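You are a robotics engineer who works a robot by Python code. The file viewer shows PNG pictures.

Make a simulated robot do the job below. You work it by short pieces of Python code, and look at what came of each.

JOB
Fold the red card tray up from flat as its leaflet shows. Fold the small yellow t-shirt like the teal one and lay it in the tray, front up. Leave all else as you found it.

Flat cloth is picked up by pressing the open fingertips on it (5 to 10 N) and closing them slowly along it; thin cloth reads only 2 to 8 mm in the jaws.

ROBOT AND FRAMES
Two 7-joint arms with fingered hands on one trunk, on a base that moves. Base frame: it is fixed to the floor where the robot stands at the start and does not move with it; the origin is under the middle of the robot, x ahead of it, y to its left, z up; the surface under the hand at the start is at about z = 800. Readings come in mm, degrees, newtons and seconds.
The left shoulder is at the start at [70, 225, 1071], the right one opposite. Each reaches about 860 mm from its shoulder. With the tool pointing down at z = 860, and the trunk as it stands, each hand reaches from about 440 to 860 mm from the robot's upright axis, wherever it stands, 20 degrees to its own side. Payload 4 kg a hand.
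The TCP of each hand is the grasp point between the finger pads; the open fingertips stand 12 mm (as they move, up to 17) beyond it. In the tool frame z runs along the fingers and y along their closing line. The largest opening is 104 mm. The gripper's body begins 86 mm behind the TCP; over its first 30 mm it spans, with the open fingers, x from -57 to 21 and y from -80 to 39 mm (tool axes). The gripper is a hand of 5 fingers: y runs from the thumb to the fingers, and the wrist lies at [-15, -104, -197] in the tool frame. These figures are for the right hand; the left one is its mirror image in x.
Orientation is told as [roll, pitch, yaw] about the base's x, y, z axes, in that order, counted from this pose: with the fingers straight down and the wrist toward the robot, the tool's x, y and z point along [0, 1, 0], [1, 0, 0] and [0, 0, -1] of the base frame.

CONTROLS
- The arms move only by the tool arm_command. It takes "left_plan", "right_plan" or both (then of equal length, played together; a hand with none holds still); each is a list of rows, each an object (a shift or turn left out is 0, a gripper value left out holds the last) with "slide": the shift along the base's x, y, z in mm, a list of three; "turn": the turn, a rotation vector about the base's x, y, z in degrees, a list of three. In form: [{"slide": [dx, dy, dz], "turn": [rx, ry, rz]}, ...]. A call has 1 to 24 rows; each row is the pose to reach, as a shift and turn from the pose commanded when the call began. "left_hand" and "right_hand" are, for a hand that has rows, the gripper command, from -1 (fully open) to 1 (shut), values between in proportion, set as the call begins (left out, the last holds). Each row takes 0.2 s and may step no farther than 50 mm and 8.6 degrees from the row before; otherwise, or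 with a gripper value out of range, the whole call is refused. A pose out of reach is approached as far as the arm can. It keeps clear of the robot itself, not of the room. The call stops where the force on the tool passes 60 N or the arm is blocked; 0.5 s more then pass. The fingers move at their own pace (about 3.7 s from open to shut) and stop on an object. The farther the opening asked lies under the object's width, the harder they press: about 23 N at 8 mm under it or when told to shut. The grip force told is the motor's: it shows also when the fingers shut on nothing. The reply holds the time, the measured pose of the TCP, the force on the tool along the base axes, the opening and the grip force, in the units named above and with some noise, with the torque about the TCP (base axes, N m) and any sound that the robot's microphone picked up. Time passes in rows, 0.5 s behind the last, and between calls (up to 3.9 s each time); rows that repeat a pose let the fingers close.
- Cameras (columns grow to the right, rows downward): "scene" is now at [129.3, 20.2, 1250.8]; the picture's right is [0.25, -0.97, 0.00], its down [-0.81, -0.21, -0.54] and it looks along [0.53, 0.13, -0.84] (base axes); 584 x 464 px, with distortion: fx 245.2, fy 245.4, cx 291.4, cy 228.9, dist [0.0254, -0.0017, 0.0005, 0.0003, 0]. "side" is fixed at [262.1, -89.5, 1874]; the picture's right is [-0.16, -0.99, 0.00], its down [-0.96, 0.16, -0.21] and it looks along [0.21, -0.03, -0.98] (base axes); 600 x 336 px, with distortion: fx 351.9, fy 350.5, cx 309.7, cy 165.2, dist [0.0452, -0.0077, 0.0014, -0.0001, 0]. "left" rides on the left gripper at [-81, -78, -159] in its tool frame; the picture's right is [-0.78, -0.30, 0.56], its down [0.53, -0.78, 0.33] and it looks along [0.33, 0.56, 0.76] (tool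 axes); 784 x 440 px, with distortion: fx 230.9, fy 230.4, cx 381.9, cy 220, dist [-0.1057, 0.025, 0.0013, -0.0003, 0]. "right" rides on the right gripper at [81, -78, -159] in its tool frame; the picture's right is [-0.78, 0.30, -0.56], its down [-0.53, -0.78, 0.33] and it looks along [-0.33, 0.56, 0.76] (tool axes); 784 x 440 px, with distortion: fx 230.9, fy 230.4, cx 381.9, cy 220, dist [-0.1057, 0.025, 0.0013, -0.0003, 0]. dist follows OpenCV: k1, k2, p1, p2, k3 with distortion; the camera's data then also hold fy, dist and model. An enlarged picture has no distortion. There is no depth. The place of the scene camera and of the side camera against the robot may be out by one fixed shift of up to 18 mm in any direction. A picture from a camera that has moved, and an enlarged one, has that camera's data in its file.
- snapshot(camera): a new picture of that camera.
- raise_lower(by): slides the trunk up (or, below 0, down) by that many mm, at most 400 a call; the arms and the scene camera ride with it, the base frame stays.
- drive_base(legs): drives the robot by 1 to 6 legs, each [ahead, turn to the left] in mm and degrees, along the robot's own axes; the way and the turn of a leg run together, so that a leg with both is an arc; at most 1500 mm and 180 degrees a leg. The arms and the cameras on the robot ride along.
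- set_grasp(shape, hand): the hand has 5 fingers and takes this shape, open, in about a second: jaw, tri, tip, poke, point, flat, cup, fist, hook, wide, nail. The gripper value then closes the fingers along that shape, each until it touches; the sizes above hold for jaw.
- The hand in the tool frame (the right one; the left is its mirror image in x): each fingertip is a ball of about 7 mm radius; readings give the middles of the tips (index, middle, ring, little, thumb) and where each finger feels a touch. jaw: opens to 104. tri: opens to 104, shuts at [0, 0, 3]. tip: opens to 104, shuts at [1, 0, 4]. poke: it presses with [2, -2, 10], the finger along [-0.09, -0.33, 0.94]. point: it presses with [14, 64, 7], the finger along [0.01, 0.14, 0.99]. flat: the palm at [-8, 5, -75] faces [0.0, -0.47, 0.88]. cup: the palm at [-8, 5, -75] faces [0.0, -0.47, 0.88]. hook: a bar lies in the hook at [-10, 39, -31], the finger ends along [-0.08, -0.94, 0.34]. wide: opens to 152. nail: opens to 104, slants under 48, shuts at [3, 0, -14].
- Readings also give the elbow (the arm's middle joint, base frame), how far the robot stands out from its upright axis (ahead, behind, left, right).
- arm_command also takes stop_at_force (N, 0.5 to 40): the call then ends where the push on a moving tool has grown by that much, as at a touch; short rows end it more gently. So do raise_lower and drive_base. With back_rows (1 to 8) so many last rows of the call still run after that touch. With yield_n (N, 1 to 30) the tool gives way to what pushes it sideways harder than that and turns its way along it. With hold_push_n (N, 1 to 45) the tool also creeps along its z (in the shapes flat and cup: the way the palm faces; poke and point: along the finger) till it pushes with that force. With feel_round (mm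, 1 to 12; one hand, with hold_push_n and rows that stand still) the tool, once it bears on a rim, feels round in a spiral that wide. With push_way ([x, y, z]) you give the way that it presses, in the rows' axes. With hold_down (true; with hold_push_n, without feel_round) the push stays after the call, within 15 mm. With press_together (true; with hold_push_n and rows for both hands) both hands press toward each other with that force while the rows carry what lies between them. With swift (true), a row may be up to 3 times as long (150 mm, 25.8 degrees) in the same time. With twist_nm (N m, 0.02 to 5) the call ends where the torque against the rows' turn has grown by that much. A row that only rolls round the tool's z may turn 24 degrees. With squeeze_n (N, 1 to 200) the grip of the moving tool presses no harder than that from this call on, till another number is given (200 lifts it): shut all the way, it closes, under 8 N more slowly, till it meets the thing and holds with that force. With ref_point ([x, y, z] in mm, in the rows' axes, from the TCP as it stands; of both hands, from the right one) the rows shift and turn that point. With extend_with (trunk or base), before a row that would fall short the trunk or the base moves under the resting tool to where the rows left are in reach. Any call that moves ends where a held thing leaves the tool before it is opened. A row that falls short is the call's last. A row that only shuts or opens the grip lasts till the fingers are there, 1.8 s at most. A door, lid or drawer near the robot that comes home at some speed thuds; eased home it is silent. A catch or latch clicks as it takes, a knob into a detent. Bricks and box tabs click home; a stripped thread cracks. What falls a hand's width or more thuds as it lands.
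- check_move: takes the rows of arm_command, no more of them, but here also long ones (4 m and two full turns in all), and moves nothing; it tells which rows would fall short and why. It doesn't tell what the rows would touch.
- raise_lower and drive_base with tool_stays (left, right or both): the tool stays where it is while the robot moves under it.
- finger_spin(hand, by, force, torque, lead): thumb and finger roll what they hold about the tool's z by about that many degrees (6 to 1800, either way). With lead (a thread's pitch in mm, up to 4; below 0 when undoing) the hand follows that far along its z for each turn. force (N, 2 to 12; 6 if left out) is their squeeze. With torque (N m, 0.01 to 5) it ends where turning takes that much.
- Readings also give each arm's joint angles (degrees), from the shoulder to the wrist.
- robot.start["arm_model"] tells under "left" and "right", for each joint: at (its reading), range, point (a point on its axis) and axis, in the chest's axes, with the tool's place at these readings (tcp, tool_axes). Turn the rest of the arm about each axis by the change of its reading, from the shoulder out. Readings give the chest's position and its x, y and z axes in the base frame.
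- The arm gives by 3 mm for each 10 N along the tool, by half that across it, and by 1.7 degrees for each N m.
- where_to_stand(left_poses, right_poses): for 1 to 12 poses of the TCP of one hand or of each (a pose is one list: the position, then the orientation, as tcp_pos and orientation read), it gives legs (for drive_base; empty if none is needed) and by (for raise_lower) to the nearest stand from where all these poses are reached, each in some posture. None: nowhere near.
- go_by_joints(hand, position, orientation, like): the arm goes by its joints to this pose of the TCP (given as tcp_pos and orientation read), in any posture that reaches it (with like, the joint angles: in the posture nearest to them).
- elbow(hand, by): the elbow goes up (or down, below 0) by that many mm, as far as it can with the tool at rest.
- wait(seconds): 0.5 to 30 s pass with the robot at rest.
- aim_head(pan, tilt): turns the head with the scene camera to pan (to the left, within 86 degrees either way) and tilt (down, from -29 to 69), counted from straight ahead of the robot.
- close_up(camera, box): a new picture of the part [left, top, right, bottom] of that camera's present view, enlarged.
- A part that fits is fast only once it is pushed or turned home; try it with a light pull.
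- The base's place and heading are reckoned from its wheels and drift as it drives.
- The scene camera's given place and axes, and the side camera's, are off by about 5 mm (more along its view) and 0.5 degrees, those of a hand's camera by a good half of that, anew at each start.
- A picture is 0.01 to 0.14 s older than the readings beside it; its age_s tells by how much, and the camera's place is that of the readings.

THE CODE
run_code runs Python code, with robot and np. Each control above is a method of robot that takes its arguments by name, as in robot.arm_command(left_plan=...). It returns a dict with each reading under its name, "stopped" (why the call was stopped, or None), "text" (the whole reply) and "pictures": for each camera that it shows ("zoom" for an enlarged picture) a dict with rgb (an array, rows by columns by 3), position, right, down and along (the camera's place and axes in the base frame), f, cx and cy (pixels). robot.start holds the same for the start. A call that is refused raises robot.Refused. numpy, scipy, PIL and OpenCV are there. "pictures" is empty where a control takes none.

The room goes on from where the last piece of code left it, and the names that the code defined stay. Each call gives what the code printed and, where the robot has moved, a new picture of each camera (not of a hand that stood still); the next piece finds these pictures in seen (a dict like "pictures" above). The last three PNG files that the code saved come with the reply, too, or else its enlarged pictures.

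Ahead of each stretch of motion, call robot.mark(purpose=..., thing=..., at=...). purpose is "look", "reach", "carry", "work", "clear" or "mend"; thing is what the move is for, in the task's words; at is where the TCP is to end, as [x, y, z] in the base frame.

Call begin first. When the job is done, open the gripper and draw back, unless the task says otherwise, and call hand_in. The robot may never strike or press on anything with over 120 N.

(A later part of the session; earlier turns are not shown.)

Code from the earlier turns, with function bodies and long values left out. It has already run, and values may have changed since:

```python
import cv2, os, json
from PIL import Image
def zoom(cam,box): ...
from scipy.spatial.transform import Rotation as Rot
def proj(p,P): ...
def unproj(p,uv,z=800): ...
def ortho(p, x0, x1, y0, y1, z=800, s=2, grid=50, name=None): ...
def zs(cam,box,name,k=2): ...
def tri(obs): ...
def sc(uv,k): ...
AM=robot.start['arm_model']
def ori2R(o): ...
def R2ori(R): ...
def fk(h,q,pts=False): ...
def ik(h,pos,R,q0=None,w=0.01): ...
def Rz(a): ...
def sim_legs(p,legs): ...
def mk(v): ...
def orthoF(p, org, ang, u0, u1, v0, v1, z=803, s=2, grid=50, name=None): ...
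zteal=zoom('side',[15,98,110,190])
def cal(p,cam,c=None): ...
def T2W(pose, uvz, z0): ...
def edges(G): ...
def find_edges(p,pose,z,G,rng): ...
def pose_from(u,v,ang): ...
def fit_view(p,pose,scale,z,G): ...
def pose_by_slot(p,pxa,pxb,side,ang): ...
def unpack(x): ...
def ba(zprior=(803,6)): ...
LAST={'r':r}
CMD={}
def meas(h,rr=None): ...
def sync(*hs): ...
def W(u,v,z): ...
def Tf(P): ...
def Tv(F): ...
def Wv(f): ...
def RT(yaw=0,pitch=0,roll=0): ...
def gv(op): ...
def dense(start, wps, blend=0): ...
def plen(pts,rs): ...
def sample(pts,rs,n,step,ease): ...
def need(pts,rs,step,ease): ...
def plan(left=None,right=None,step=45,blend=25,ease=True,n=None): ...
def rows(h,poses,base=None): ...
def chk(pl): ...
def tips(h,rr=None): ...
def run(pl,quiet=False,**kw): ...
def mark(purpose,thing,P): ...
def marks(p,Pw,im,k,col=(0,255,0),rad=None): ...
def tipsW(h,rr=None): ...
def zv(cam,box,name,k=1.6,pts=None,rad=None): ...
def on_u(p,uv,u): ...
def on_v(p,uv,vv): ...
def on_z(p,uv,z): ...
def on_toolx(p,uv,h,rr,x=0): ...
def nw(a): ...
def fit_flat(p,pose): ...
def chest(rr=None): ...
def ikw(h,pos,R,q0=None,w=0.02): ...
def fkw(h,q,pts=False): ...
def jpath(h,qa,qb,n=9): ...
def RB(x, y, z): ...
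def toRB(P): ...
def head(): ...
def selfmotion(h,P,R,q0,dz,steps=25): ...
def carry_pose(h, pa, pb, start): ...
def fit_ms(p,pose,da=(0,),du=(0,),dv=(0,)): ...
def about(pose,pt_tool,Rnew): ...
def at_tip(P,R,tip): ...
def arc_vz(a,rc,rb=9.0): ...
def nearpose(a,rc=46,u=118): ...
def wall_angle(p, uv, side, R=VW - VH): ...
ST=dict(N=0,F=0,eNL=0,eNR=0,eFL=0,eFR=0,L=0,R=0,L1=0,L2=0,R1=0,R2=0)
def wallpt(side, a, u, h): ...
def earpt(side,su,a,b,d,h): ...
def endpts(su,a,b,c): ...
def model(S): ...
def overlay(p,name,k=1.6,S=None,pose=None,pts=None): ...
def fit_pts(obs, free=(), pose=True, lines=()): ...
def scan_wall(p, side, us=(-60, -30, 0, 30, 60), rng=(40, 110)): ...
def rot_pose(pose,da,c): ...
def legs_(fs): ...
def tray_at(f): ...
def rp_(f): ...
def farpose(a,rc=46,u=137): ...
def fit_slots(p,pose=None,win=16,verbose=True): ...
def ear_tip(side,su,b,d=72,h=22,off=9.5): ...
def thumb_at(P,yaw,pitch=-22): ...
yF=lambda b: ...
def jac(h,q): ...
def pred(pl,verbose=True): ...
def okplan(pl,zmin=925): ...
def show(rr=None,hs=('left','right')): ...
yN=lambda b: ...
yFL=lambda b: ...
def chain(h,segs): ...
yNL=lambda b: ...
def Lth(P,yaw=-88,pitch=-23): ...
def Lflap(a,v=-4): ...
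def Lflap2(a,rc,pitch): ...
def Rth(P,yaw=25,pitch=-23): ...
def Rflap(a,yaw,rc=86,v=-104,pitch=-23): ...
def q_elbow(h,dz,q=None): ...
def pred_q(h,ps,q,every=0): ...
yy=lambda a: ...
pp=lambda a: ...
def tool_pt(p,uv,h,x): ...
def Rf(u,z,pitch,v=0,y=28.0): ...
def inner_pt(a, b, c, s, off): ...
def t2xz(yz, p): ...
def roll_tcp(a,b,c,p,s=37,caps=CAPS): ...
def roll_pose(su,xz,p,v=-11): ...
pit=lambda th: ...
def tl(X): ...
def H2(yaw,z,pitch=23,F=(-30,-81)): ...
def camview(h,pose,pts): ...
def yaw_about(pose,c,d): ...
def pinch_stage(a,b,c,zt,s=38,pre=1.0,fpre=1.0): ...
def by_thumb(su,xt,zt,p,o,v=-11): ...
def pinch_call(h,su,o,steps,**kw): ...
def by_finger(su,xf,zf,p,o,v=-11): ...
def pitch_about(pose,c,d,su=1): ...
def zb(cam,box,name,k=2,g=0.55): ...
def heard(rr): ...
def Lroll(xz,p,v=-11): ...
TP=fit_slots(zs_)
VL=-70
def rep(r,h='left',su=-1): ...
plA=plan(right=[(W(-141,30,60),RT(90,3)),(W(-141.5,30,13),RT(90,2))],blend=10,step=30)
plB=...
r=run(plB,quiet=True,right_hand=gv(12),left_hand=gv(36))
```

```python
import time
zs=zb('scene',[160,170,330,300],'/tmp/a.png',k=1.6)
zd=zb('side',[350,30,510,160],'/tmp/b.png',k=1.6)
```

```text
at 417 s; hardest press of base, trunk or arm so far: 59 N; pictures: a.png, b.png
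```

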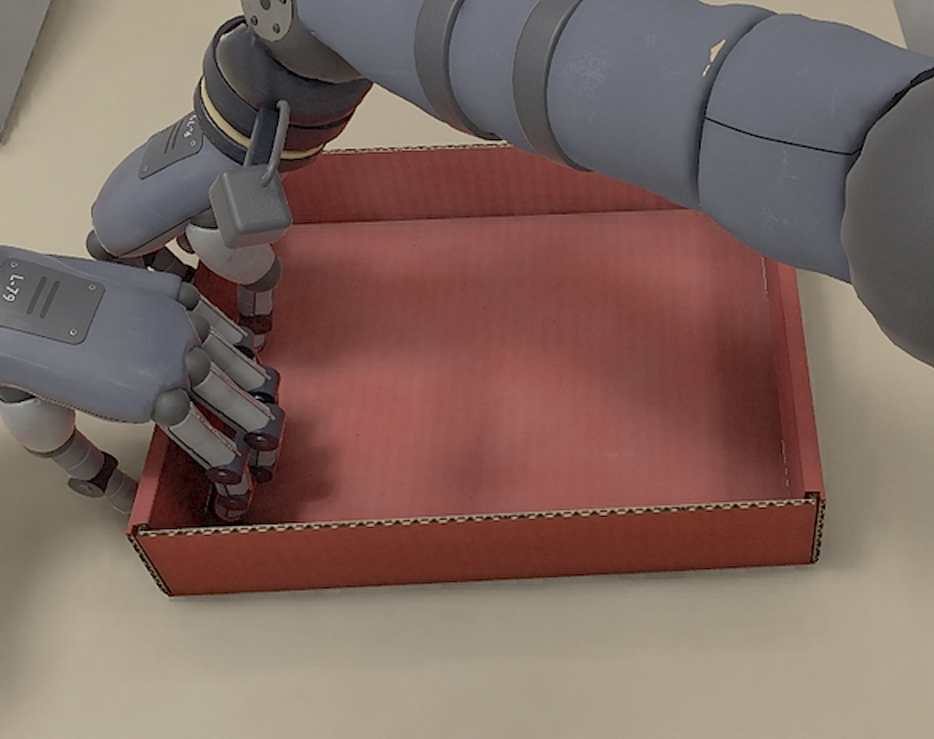

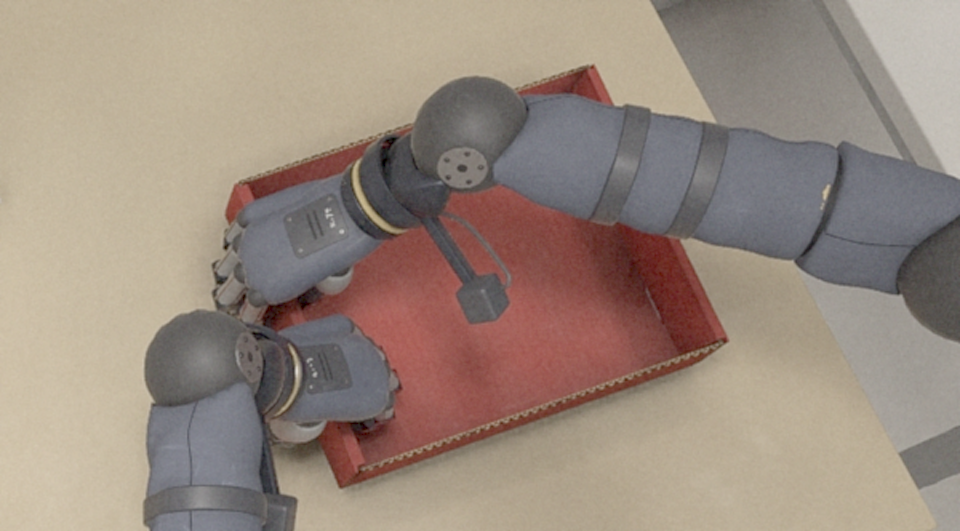

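```python
old=unproj(zs,[sc((145,598),1.6),sc((792,604),1.6)],800.5); new=unproj(zs,[sc((171,596),1.6),sc((815,562),1.6)],800.5)
print(Tf(old).round(1),Tf(new).round(1))
ao=np.arctan2(*(old[1]-old[0])[[1,0]]); an=np.arctan2(*(new[1]-new[0])[[1,0]]); da=an-ao
Rr=np.array([[np.cos(da),-np.sin(da)],[np.sin(da),np.cos(da)]])
TPn=np.r_[new.mean(0)[:2]+Rr@(TP[:2]-old.mean(0)[:2]),TP[2]+np.degrees(da)]
print(TP,TPn)
TPold=TP.copy(); TP=TPn
ST.update({'L':90,'L1':95,'L2':85,'N':88,'F':88})
overlay(zs,'/tmp/a.png')
print(tips('right').round(1)); print(tips('left').round(1)); print(Tf(CMD['left'][0]),Tf(CMD['right'][0]))
```

```text
[[-147.6 -117.9   -1.8]
 [ 148.4 -117.1   -1.8]] [[-136.  -116.7   -1.8]
 [ 159.7  -94.8   -1.8]]
[ 592.9953125  -523.87273926    6.93805608] [ 604.67122844 -525.5516539    11.01024874]
[[-156.5   24.4    9.1]
 [-156.4   40.1    8. ]
 [-157.1   57.2   11.2]
 [-155.4   72.2   22.9]
 [-132.6   27.8   10.9]]
[[-125.5  -78.5   11.3]
 [-124.6  -61.8   11.1]
 [-122.4  -45.4   16.4]
 [-120.3  -29.3   28.4]
 [-174.8  -67.9    9.3]]
[-149.09390156  -70.97914978   14.        ] [-146.38145834   29.08084548   12.        ]
at 417 s; hardest press of base, trunk or arm so far: 59 N; pictures: a.png
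```

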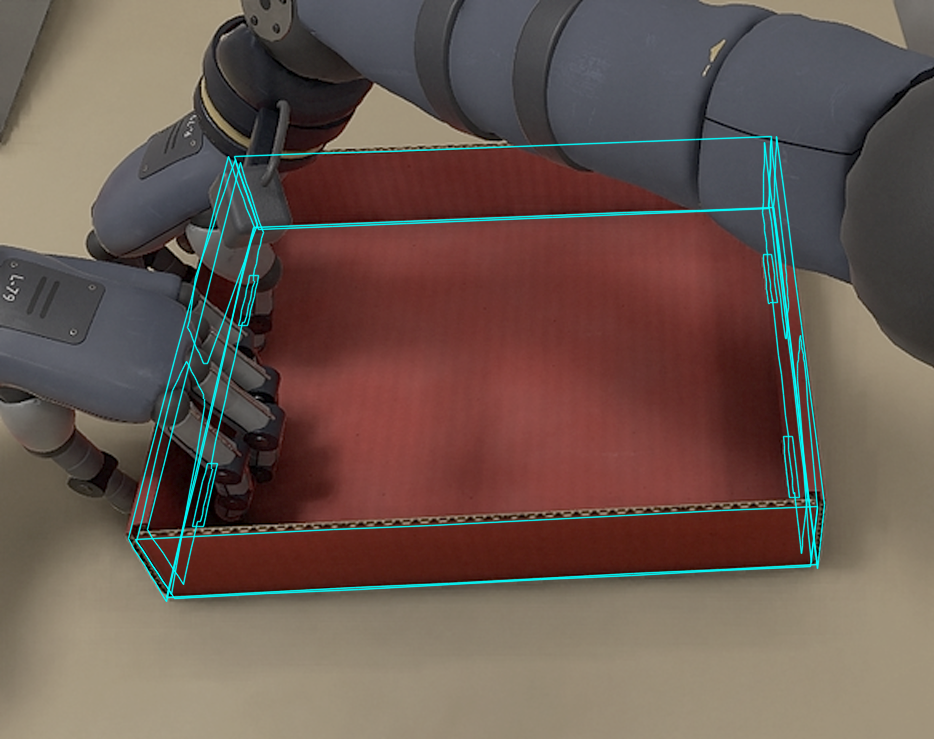

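```python
pr,Rr_=CMD['right']; pl_,Rl_=CMD['left']
plA={'right':[(W(-145,29,12.5),Rr_),(W(-144.7,29,16),Rr_),(W(-144.7,29,45),RT(89,2)),(W(-144.7,29,80),RT(90,2))],
     'left':[(W(-147,-71,22),Rl_),(W(-146,-71,42),RT(-92,-3)),(W(-145.5,-71,62),RT(-91,-2)),(W(-145,-71,78),RT(-90,-1))]}
print(okplan(plA))
mark('clear','left end wall of the tray',W(-144.7,29,80))
r=run(plA,quiet=True,right_hand=gv(30),left_hand=gv(34)); print(r['stopped'],heard(r))
if r['stopped']: rep(r); rep(r,'right',-1)
else:
    plB=plan(right=[(W(0,10,95),RT(90,1)),(W(144.5,-11,74),RT(90,0))],left=[(W(-144.8,-30,74),RT(-90,0))],blend=40)
    ok=okplan(plB); print(len(plB['right']),ok)
    if ok:
        mark('reach','tops of the tray end walls',W(144.5,-11,74))
        r=run(plB,quiet=True,right_hand=1.0,left_hand=1.0); rep(r); rep(r,'right',1)
zs=zb('scene',[160,160,340,300],'/tmp/a.png',k=1.6)
```

```text
forecast right elbow z min/max 1065.0 1098.0 end [ 494. -745. 1098.] q2 max 0.0 q end [ 78.   0. -80.  43.  97. -60. -42.]
 forecast left elbow z min/max 1015.0 1039.0 end [ 199. -225. 1039.] q2 max 32.0 q end [ 63.  32. -61.  79.  99. -81. -64.]
True
None []
 forecast left elbow z min/max 1038.0 1047.0 end [ 235. -250. 1047.] q2 max 32.0 q end [ 66.  25. -61.  65.  97. -83. -70.]
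 forecast right elbow z min/max 1084.0 1093.0 end [  493. -1033.  1085.] q2 max 51.0 q end [ 69.  51. -75.  91. 103. -61. -46.]
8 True
left open 0.0 F [-1.6 -0.6 -1.2] grip 2.7 idx (np.float64(6.0), np.float64(69.9)) mid (np.float64(5.5), np.float64(71.0)) ring (np.float64(7.2), np.float64(73.0)) th (np.float64(-2.1), np.float64(70.9)) touch None stop None []
right open 0.0 F [1.1 0.5 0.1] grip 2.9 idx (np.float64(8.9), np.float64(69.8)) mid (np.float64(7.6), np.float64(70.3)) ring (np.float64(8.0), np.float64(72.8)) th (np.float64(-0.5), np.float64(72.3)) touch None stop None []
at 421 s; hardest press of base, trunk or arm so far: 59 N; pictures: scene, right, left, side, a.png
```

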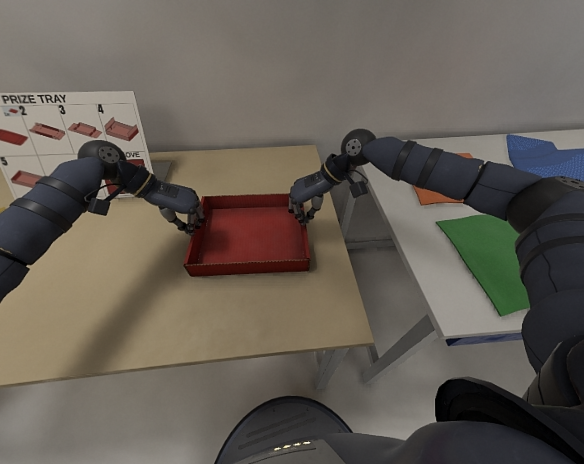

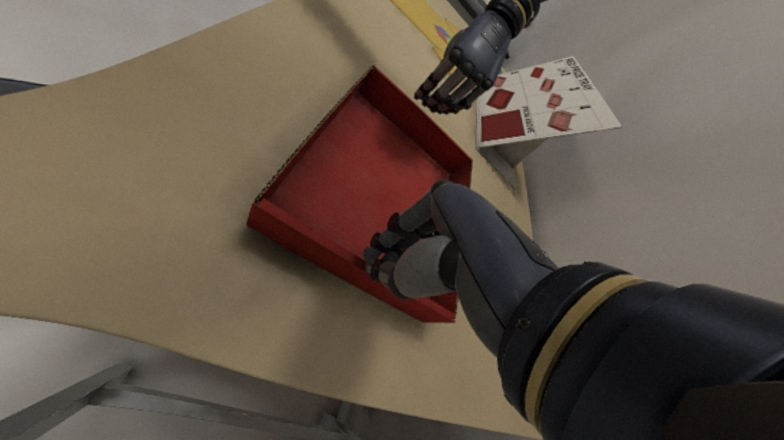

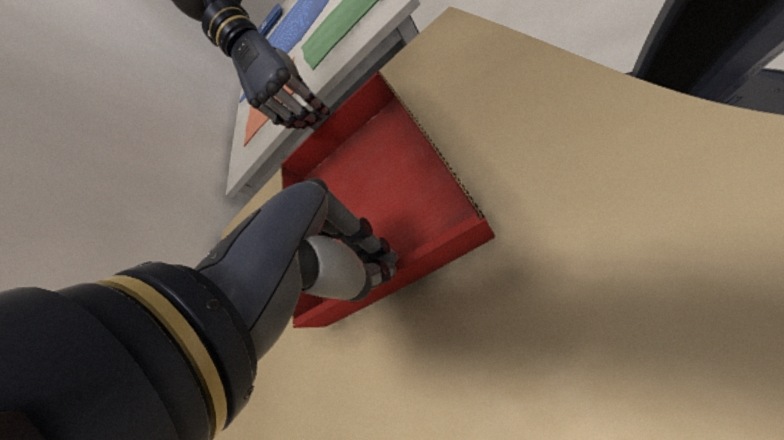

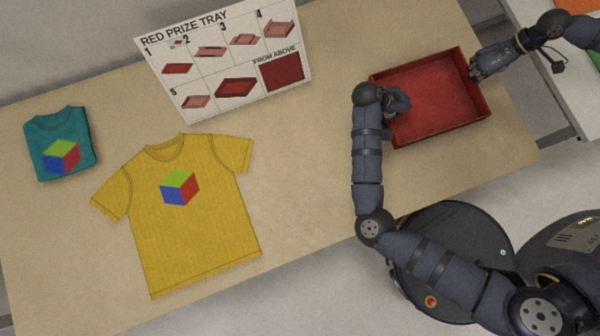

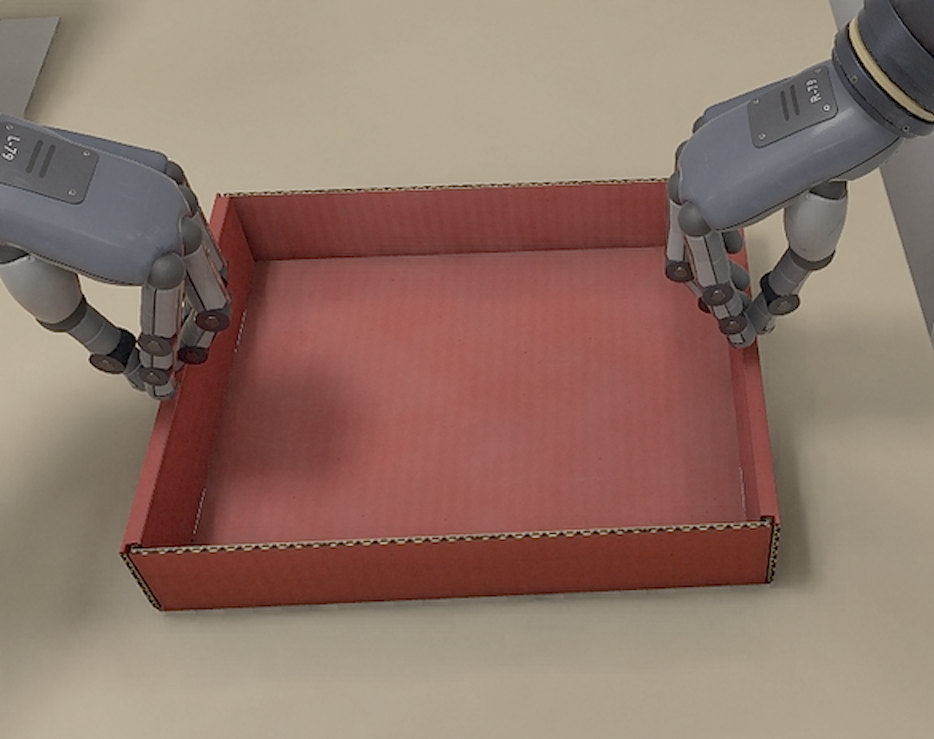

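```python
zl=cal(zoom('left',[280,150,520,340]),'left'); overlay(zl,'/tmp/a.png')
zr=cal(zoom('right',[230,150,480,340]),'right'); overlay(zr,'/tmp/b.png')
overlay(zs,'/tmp/c.png')
```

```text
at 421 s; hardest press of base, trunk or arm so far: 59 N; pictures: a.png, b.png, c.png
```

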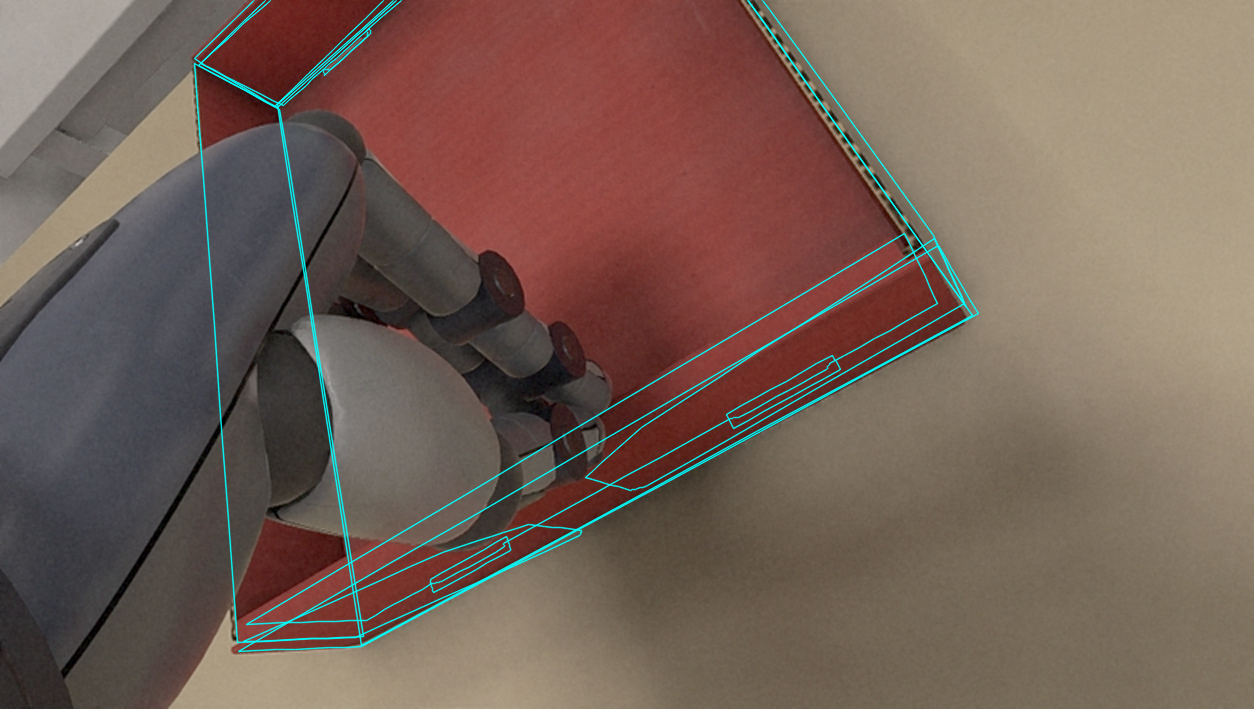

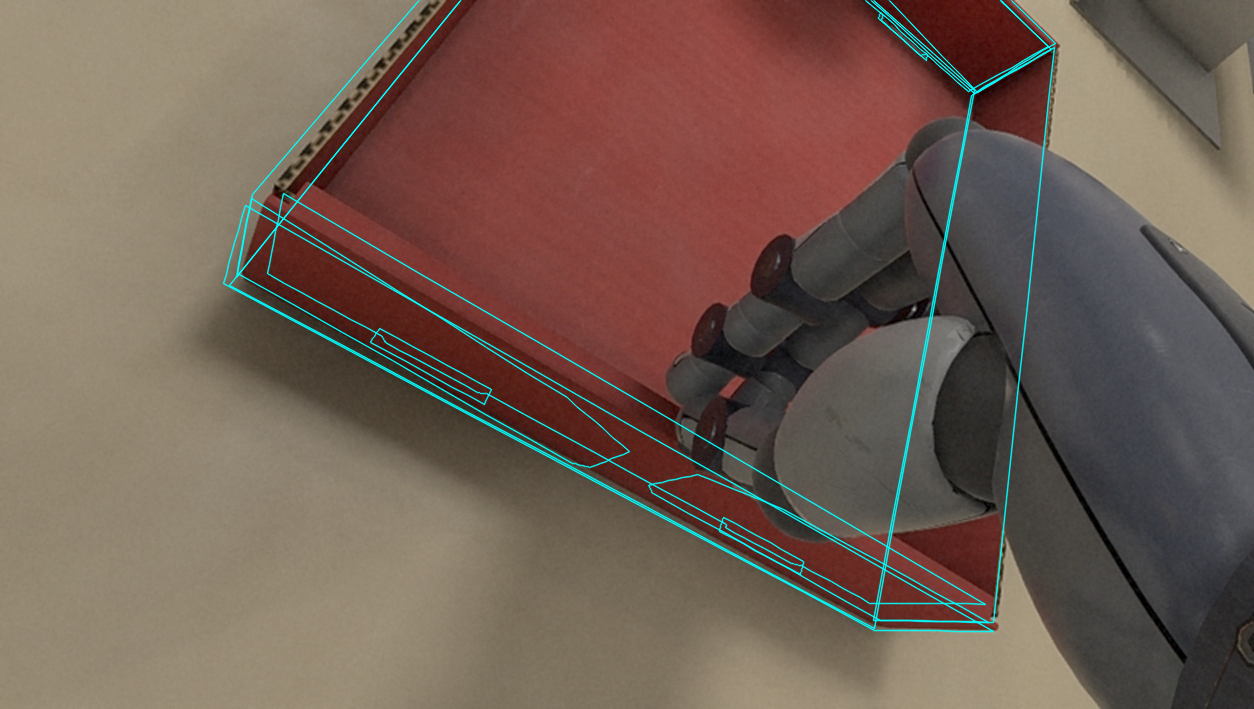

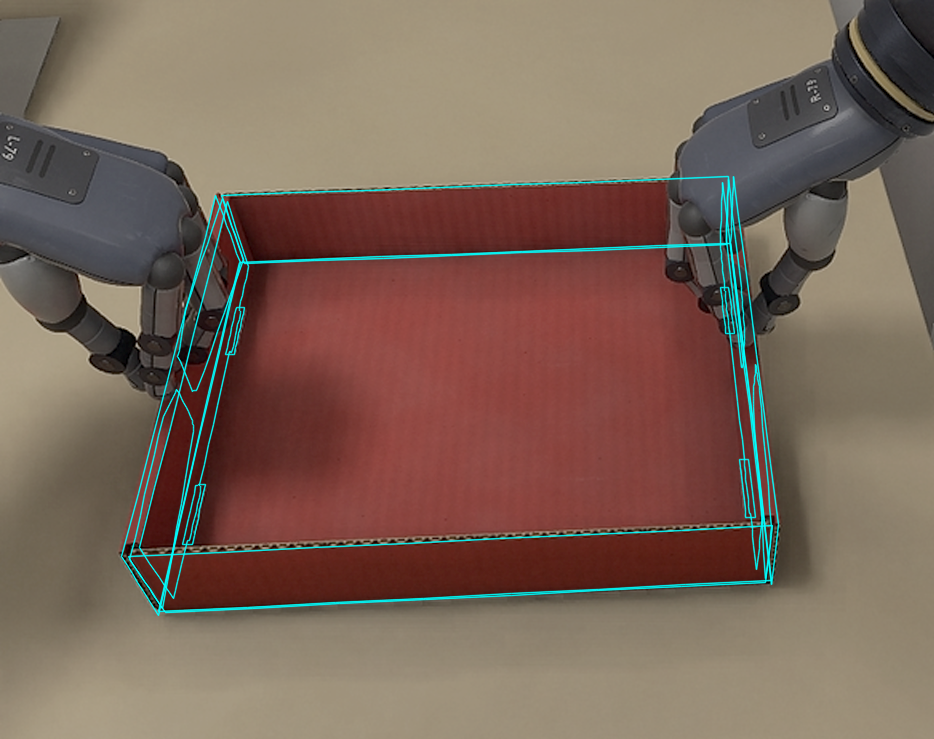

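```python
zz=(68,64,61,58.5,58.5)
plA={'right':[(W(143.5,-11,z),RT(90,0)) for z in zz],'left':[(W(-145.3,-30,z),RT(-90,0)) for z in zz]}
print(okplan(plA))
mark('work','tops of the tray end walls: press home',W(143.5,-11,60))
r=run(plA,quiet=True,right_hand=1.0,left_hand=1.0); rep(r); rep(r,'right',1)
zs=zb('scene',[160,160,340,300],'/tmp/a.png',k=1.6)
```

```text
forecast right elbow z min/max 1083.0 1087.0 end [  493. -1031.  1083.] q2 max 51.0 q end [ 68.  51. -77.  90. 103. -59. -48.]
 forecast left elbow z min/max 1040.0 1044.0 end [ 234. -253. 1040.] q2 max 25.0 q end [ 65.  25. -61.  64.  97. -82. -71.]
True
left open 0.0 F [-2.6  2.8  7.2] grip 3.1 idx (np.float64(4.3), np.float64(61.0)) mid (np.float64(5.6), np.float64(61.9)) ring (np.float64(7.9), np.float64(62.7)) th (np.float64(-4.5), np.float64(61.8)) touch [[-5.1, -0.6, 7.5], [6.6, -2.1, 9.1], None, None, None] stop None []
right open 0.0 F [1.1 0.6 7.7] grip 16.0 idx (np.float64(10.6), np.float64(59.4)) mid (np.float64(6.5), np.float64(61.4)) ring (np.float64(8.6), np.float64(63.4)) th (np.float64(3.5), np.float64(61.3)) touch None stop None []
at 422 s; hardest press of base, trunk or arm so far: 59 N; pictures: scene, right, left, side, a.png
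```

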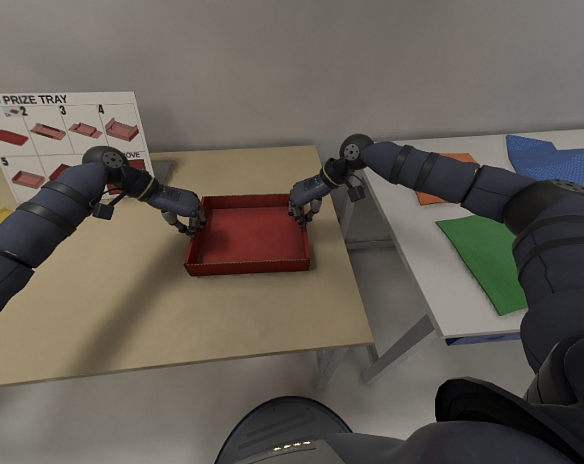

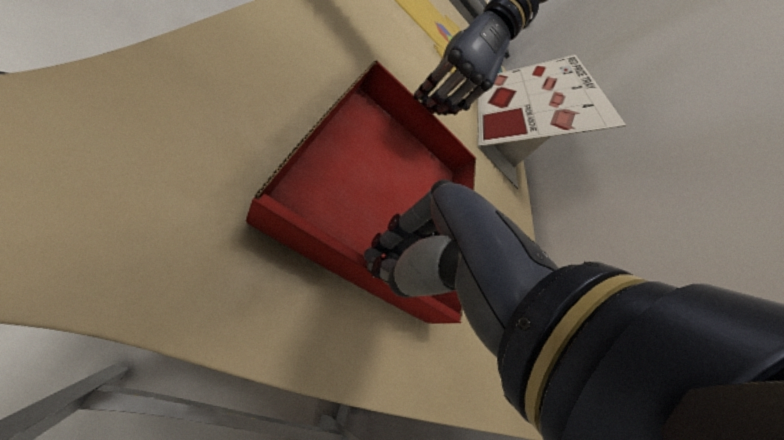

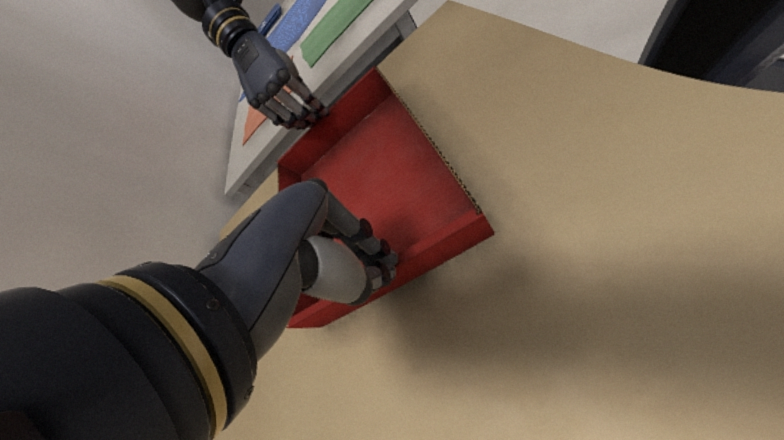

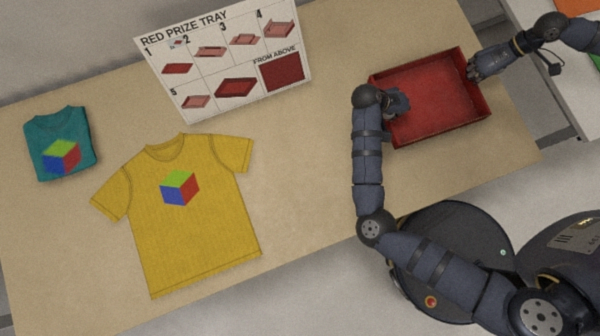

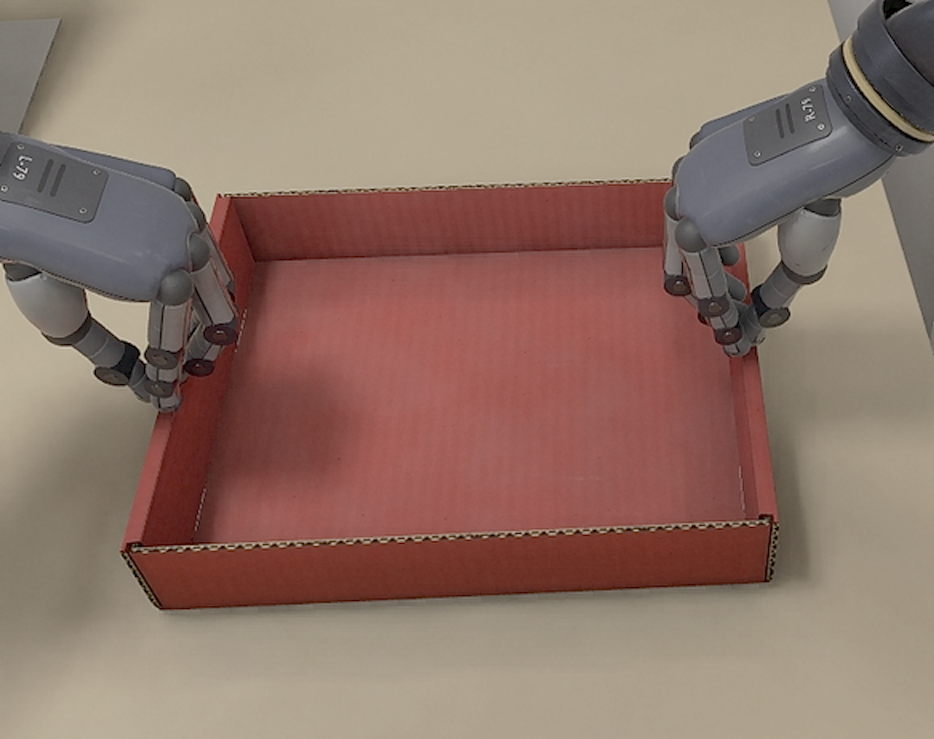

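```python
# table frame in the start frame: a to the right, d depth
def orthoT(p,org,hd,a0,a1,d0,d1,z=801,s=2,grid=50,name=None,g=0.8,pts=None):
    ed=np.array([np.cos(np.radians(hd)),np.sin(np.radians(hd))]); ea=np.array([ed[1],-ed[0]])
    A,D=np.meshgrid(np.arange(a0,a1,1/s),np.arange(d1,d0,-1/s))
    XY=np.array(org)+A.reshape(-1,1)*ea+D.reshape(-1,1)*ed
    uv=proj(p,np.c_[XY,np.full(len(XY),z)]).astype(np.float32)
    im=cv2.remap(p['rgb'],uv[:,0].reshape(A.shape),uv[:,1].reshape(A.shape),cv2.INTER_CUBIC)
    im=np.ascontiguousarray((255*(im/255.)**g).astype(np.uint8)); raw=im.copy()
    if grid:
        ov=im.copy()
        for d in np.arange(np.ceil(d0/grid)*grid,d1,grid):
            r_=int(round((d1-d)*s)); cv2.line(ov,(0,r_),(im.shape[1],r_),(255,255,255),1)
            for q in (im,ov): cv2.putText(q,str(int(d)),(2,r_-2),0,0.45,(0,0,255),1)
        for a in np.arange(np.ceil(a0/grid)*grid,a1,grid):
            c=int(round((a-a0)*s)); cv2.line(ov,(c,0),(c,im.shape[0]),(255,255,255),1)
            for q in (im,ov): cv2.putText(q,str(int(a)),(c+2,12),0,0.45,(0,0,255),1)
        im=cv2.addWeighted(im,0.72,ov,0.28,0)
    if pts is not None:
        for a,d in pts: cv2.circle(im,(int((a-a0)*s),int((d1-d)*s)),4,(255,0,255),-1)
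    if name: Image.fromarray(im).save(name)
    return raw
zS=cal(zoom('side',[70,120,290,310]),'side'); zT=cal(zoom('side',[10,90,130,200]),'side')
ORG=np.array([205.,208.5]); HD=12.7
orthoT(zS,ORG,HD,-300,300,-60,500,s=1.8,name='/tmp/a.png')
orthoT(zT,ORG,HD,-450,-150,370,700,z=812,s=3,name='/tmp/b.png')
im=cv2.resize(zteal['rgb'],None,fx=1.6,fy=1.6,interpolation=cv2.INTER_CUBIC); Image.fromarray((255*(im/255.)**0.6).astype(np.uint8)).save('/tmp/c.png')
```

```text
at 422 s; hardest press of base, trunk or arm so far: 59 N; pictures: a.png, b.png, c.png
```

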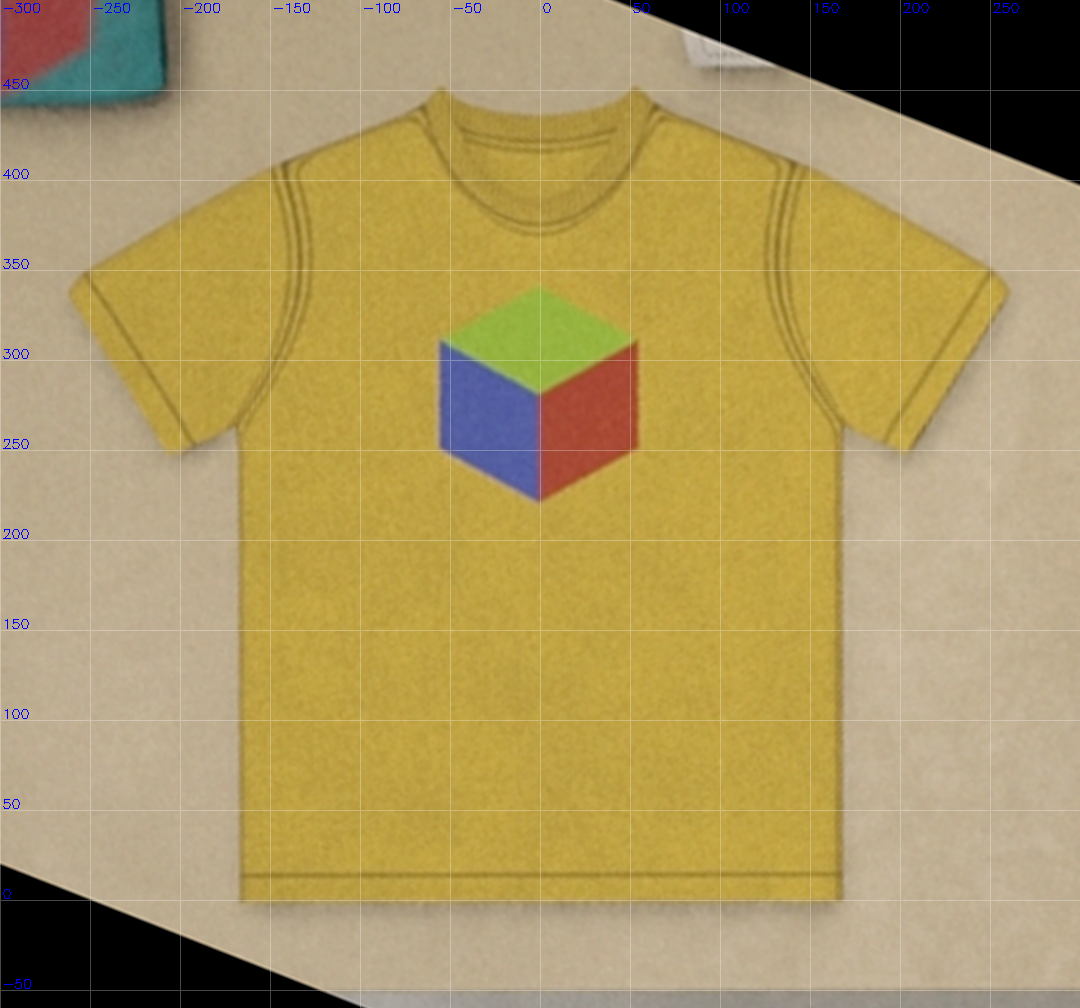

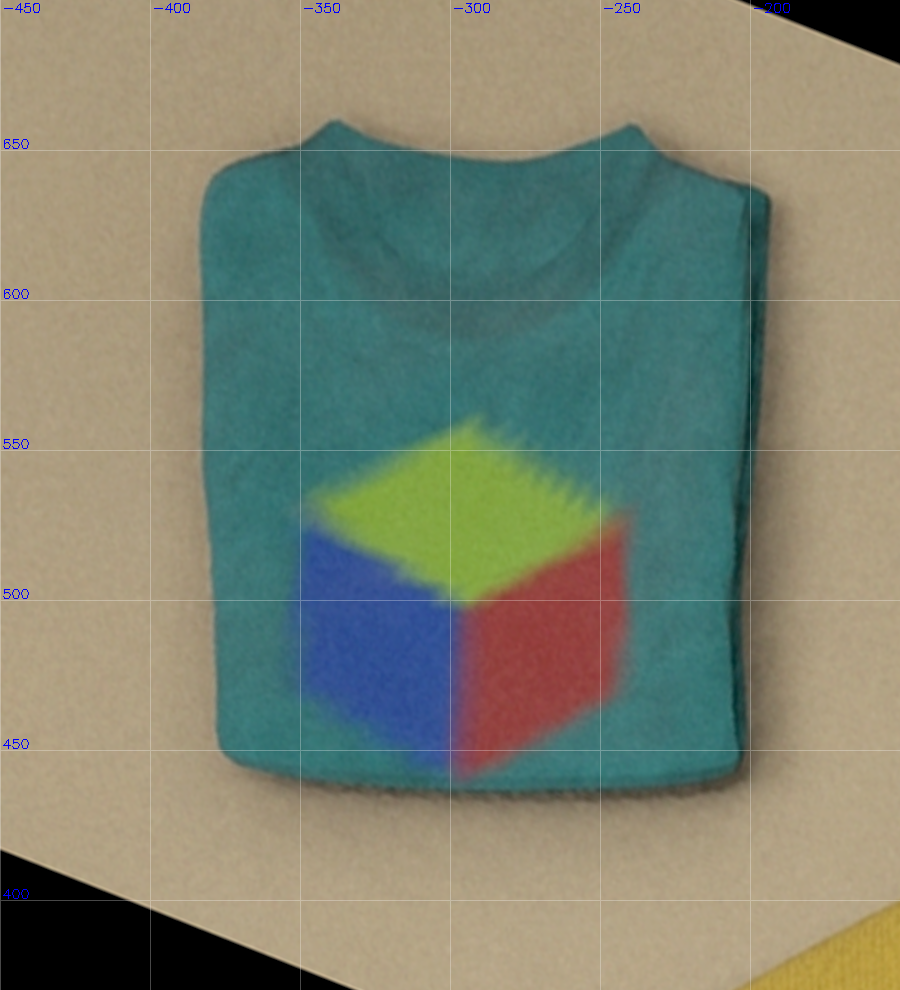

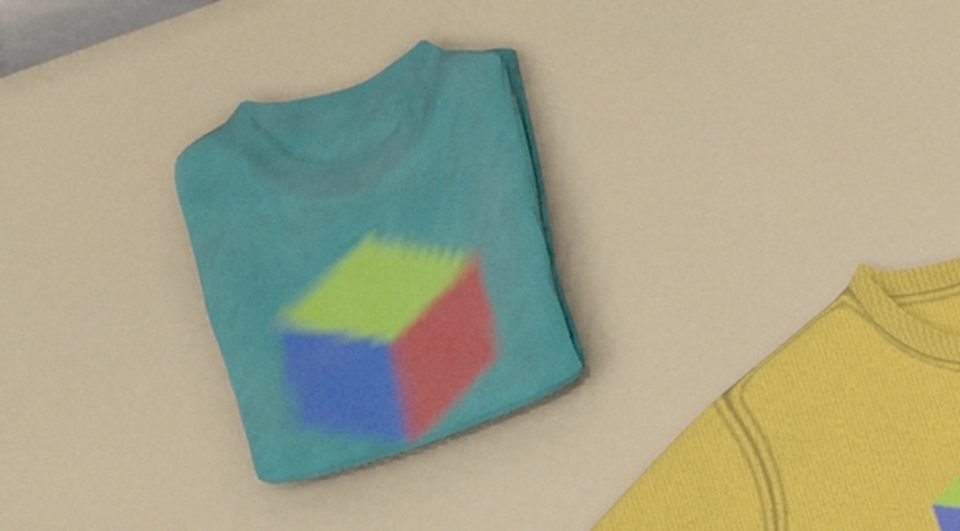

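```python
SF=np.array([164.6,213.7,13.25])   # shirt/table frame in odometry
def S(a,d,z=0.): return T2W(SF,[[a,d,z]],800.)[0]
def RS(yaw=0,pitch=0,roll=0): return ori2R([roll,pitch,SF[2]+yaw])
def Sf(Pw):
    Pw=np.atleast_2d(np.asarray(Pw,float)); an=np.radians(SF[2]); ev=np.array([np.cos(an),np.sin(an)]); eu=np.array([ev[1],-ev[0]]); dd=Pw[:,:2]-SF[:2]
    o=np.c_[dd@eu,dd@ev,Pw[:,2]-800]; return o[0] if len(o)==1 else o
def Sv(v):
    an=np.radians(SF[2]); return np.array([v[0]*np.sin(an)-v[1]*np.cos(an),v[0]*np.cos(an)+v[1]*np.sin(an),v[2]])
def pl6(p): return [float(round(q,1)) for q in np.r_[p[0],R2ori(p[1])]]
def Epath(d,yaw,sg): return [(S(a,dd,z),RS(yaw,sg*pt)) for a,dd,z,pt in [(-90,d,8,0),(-110,d-15,385,0),(90,d-15,160,0),(-120,d-15,25,20)]]
for nm,L,R in [('R far, both +90',Epath(28,90,1),Epath(398,90,1)),('L far, both -90',Epath(398,-90,-1),Epath(28,-90,-1)),('R far +90, L near -90',Epath(28,-90,-1),Epath(398,90,1)),('L far -90, R near +90',Epath(398,-90,-1),Epath(28,90,1))]:
    w=robot.where_to_stand(left_poses=[pl6(q) for q in L],right_poses=[pl6(q) for q in R]); print(nm,w['text'][:400])
print(Sf([50.7,-713.5,800]),Sf(W(0,0,0)))
```

```text
R far, both +90 legs: [[0.0, 66.8], [571.2, 0.0], [0.0, -6.8]]
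by: 0.0
L far, both -90 legs: None
by: None
R far +90, L near -90 legs: [[0.0, 74.7], [855.1, 0.0], [0.0, -44.7]]
by: 0.0
L far -90, R near +90 legs: [[0.0, 71.6], [948.7, 0.0], [0.0, -101.6]]
by: 100.0
[ 876.41132392 -323.3825        0.        ] [820.43672428 258.91943794   2.3       ]
at 422 s; hardest press of base, trunk or arm so far: 59 N; pictures: scene, side
```

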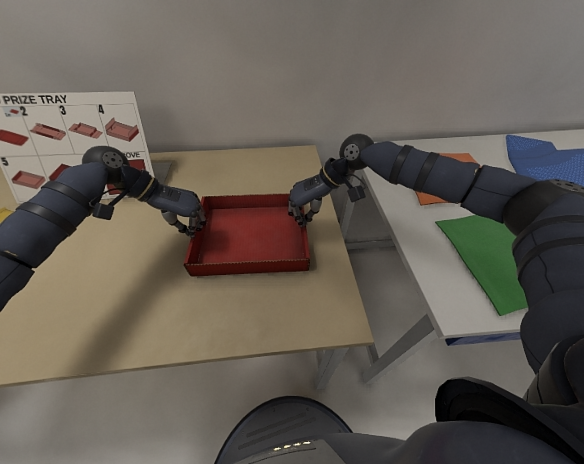

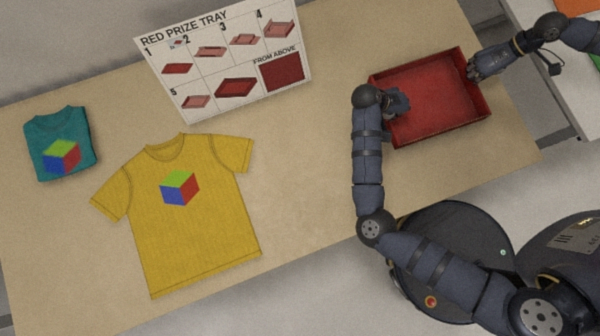

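```python
for h in AM: print(h,np.array(AM[h]['range']).tolist(),AM[h]['at']); print(np.round(AM[h]['point'],0).tolist())
def chest_at(a,d,hd,zc):
    c=S(a,d,0); an=SF[2]+hd; A=Rz(an); c=c+A@np.array([-3.7,1.7,0]); c[2]=zc; return c,A
def track(h,q,poses,cA,null=0.15,qn=None):
    c,A=cA; rg=np.array(AM[h]['range'],float); q=np.array(q,float); out=[]
    mid=rg.mean(1); half=(rg[:,1]-rg[:,0])/2
    for Pw,Rw in poses:
        for it in range(25):
            Tt,Rt,J,Pp=jac(h,q); e=np.r_[A.T@(Pw-c)-Tt,Rot.from_matrix(A.T@Rw@Rt.T).as_rotvec()*200]; err=np.linalg.norm(e)
            e*=min(1,40/max(err,1e-6)); Ji=J.T@np.linalg.inv(J@J.T+25*np.eye(6))
            xx=(q-mid)/half; g=-null*xx**5
            q=np.clip(q+np.degrees(Ji@e+(np.eye(7)-Ji@J)@g),rg[:,0],rg[:,1])
            if err<0.5 and it>3: break
        out.append((err,np.minimum(q-rg[:,0],rg[:,1]-q).min(),(c+A@Pp[3]),q.copy()))
    return out
qL=np.array(LAST['r']['left_joint angles']); qR=np.array(LAST['r']['right_joint angles'])
def interp(ps,n=3):
    o=[]
    for (a,Ra),(b,Rb) in zip(ps[:-1],ps[1:]):
        rv=Rot.from_matrix(Rb@Ra.T).as_rotvec()
        o+=[(a+(b-a)*t,Rot.from_rotvec(rv*t).as_matrix()@Ra) for t in np.arange(n)/n]
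    return o+[ps[-1]]
t0=time.time(); res=[]
for cfg,Lp in (('L+90',Epath(28,90,1)),('L-90',Epath(28,-90,-1))):
  Rp=Epath(398,90,1)
  for hd in ((40,55,70) if cfg=='L+90' else (0,15,30)):
    for a in ((200,300,400) if cfg=='L+90' else (-100,0,100)):
      for d in (-240,-300):
        cA=chest_at(a,d,hd,1161)
        oR=track('right',[60,20,-50,60,70,-60,-30],[Rp[0]]*3+interp(Rp,2),cA)[3:]
        oL=track('left',[40,20,-30,80,30,-40,0] if cfg=='L+90' else qL,[Lp[0]]*3+interp(Lp,2),cA)[3:]
        f=lambda o:(round(max(x[0] for x in o)),round(min(x[1] for x in o)),round(min(x[2][2] for x in o)),round(min(x[3][3] for x in o)),round(max(x[3][3] for x in o)))
        print(cfg,hd,a,d,'R err,margin,elbz,q4',f(oR),'L',f(oL))
print(time.time()-t0)
```

```text
left [[-66.0, 170.0], [-23.0, 147.0], [-147.0, 147.0], [2.0, 144.0], [-164.0, 164.0], [-115.0, 115.0], [-172.0, 172.0]] [58.49, 67.62, -26.07, 119.83, 70.43, -97.71, 37.63]
[[70.0, 155.0, 0.0], [70.0, 225.0, 0.0], [102.0, 317.0, -20.0], [193.0, 527.0, -54.0], [261.0, 481.0, 5.0], [376.0, 354.0, 127.0], [410.0, 354.0, 83.0]]
right [[-66.0, 170.0], [-23.0, 147.0], [-147.0, 147.0], [2.0, 144.0], [-164.0, 164.0], [-115.0, 115.0], [-172.0, 172.0]] [-16.16, 63.45, 47.39, 128.02, 72.4, -92.82, 16.97]
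[[70.0, -155.0, 0.0], [70.0, -225.0, 0.0], [58.0, -314.0, -42.0], [46.0, -527.0, -133.0], [127.0, -516.0, -73.0], [281.0, -454.0, 56.0], [314.0, -454.0, 12.0]]
L+90 40 200 -240 R err,margin,elbz,q4 (0, 23, 1005, 37, 95) L (282, 0, 853, 107, 123)
L+90 40 200 -300 R err,margin,elbz,q4 (1223, 0, 1038, 2, 78) L (286, 0, 863, 99, 111)
L+90 40 300 -240 R err,margin,elbz,q4 (1188, 0, 1058, 2, 37) L (195, 0, 846, 109, 124)
L+90 40 300 -300 R err,margin,elbz,q4 (675, 0, 1262, 10, 104) L (202, 0, 862, 97, 111)
L+90 40 400 -240 R err,margin,elbz,q4 (777, 0, 1273, 2, 2) L (118, 0, 852, 99, 125)
L+90 40 400 -300 R err,margin,elbz,q4 (1186, 0, 1025, 2, 37) L (114, 0, 872, 87, 112)
L+90 55 200 -240 R err,margin,elbz,q4 (0, 18, 1012, 64, 104) L (321, 0, 861, 101, 114)
L+90 55 200 -300 R err,margin,elbz,q4 (0, 19, 1017, 43, 89) L (338, 0, 863, 89, 102)
L+90 55 300 -240 R err,margin,elbz,q4 (0, 23, 1012, 25, 97) L (242, 0, 861, 97, 115)
L+90 55 300 -300 R err,margin,elbz,q4 (1034, 0, 1043, 2, 43) L (208, 0, 866, 82, 103)
L+90 55 400 -240 R err,margin,elbz,q4 (1276, 0, 953, 2, 2) L (145, 0, 875, 83, 114)
L+90 55 400 -300 R err,margin,elbz,q4 (788, 0, 1255, 69, 102) L (134, 0, 909, 68, 100)
L+90 70 200 -240 R err,margin,elbz,q4 (0, 11, 1088, 79, 109) L (347, 0, 872, 92, 107)
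L+90 70 200 -300 R err,margin,elbz,q4 (0, 11, 1065, 63, 94) L (178, 0, 924, 72, 91)
L+90 70 300 -240 R err,margin,elbz,q4 (0, 17, 1031, 56, 105) L (127, 0, 887, 82, 103)
L+90 70 300 -300 R err,margin,elbz,q4 (0, 19, 1029, 32, 90) L (86, 0, 942, 65, 89)
L+90 70 400 -240 R err,margin,elbz,q4 (1223, 0, 1024, 2, 95) L (15, 0, 917, 64, 102)
L+90 70 400 -300 R err,margin,elbz,q4 (1050, 0, 1071, 3, 87) L (0, 1, 976, 42, 87)
L-90 0 -100 -240 R err,margin,elbz,q4 (0, 17, 1029, 32, 59) L (0, 2, 950, 116, 142)
L-90 0 -100 -300 R err,margin,elbz,q4 (1247, 0, 1272, 2, 2) L (0, 12, 966, 108, 132)
L-90 0 0 -240 R err,margin,elbz,q4 (53, 0, 1076, 2, 61) L (31, 0, 1000, 132, 144)
L-90 0 0 -300 R err,margin,elbz,q4 (1268, 0, 1107, 2, 2) L (0, 7, 1001, 123, 137)
L-90 0 100 -240 R err,margin,elbz,q4 (1112, 0, 1267, 2, 2) L (22, 0, 1082, 128, 144)
L-90 0 100 -300 R err,margin,elbz,q4 (1081, 0, 1154, 2, 73) L (0, 8, 1058, 119, 136)
L-90 15 -100 -240 R err,margin,elbz,q4 (0, 16, 1001, 61, 78) L (0, 8, 946, 106, 131)
L-90 15 -100 -300 R err,margin,elbz,q4 (0, 15, 1030, 32, 57) L (0, 9, 961, 97, 120)
L-90 15 0 -240 R err,margin,elbz,q4 (0, 20, 1006, 47, 80) L (0, 7, 970, 122, 137)
L-90 15 0 -300 R err,margin,elbz,q4 (1221, 0, 1062, 2, 39) L (0, 19, 976, 112, 125)
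L-90 15 100 -240 R err,margin,elbz,q4 (68, 15, 1033, 18, 77) L (0, 8, 1011, 120, 136)
L-90 15 100 -300 R err,margin,elbz,q4 (1389, 0, 1270, 2, 2) L (0, 19, 1002, 110, 124)
L-90 30 -100 -240 R err,margin,elbz,q4 (0, 13, 1014, 78, 92) L (40, 0, 951, 98, 120)
L-90 30 -100 -300 R err,margin,elbz,q4 (0, 12, 1015, 59, 75) L (51, 0, 967, 86, 107)
L-90 30 0 -240 R err,margin,elbz,q4 (0, 17, 999, 71, 93) L (0, 13, 964, 112, 124)
L-90 30 0 -300 R err,margin,elbz,q4 (0, 16, 1012, 50, 76) L (0, 12, 974, 100, 111)
L-90 30 100 -240 R err,margin,elbz,q4 (0, 21, 999, 50, 92) L (0, 20, 985, 109, 124)
L-90 30 100 -300 R err,margin,elbz,q4 (2, 0, 1028, 2, 75) L (0, 19, 988, 97, 111)
5.0045623779296875
at 422 s; hardest press of base, trunk or arm so far: 59 N; pictures: none, as the robot has not moved
```

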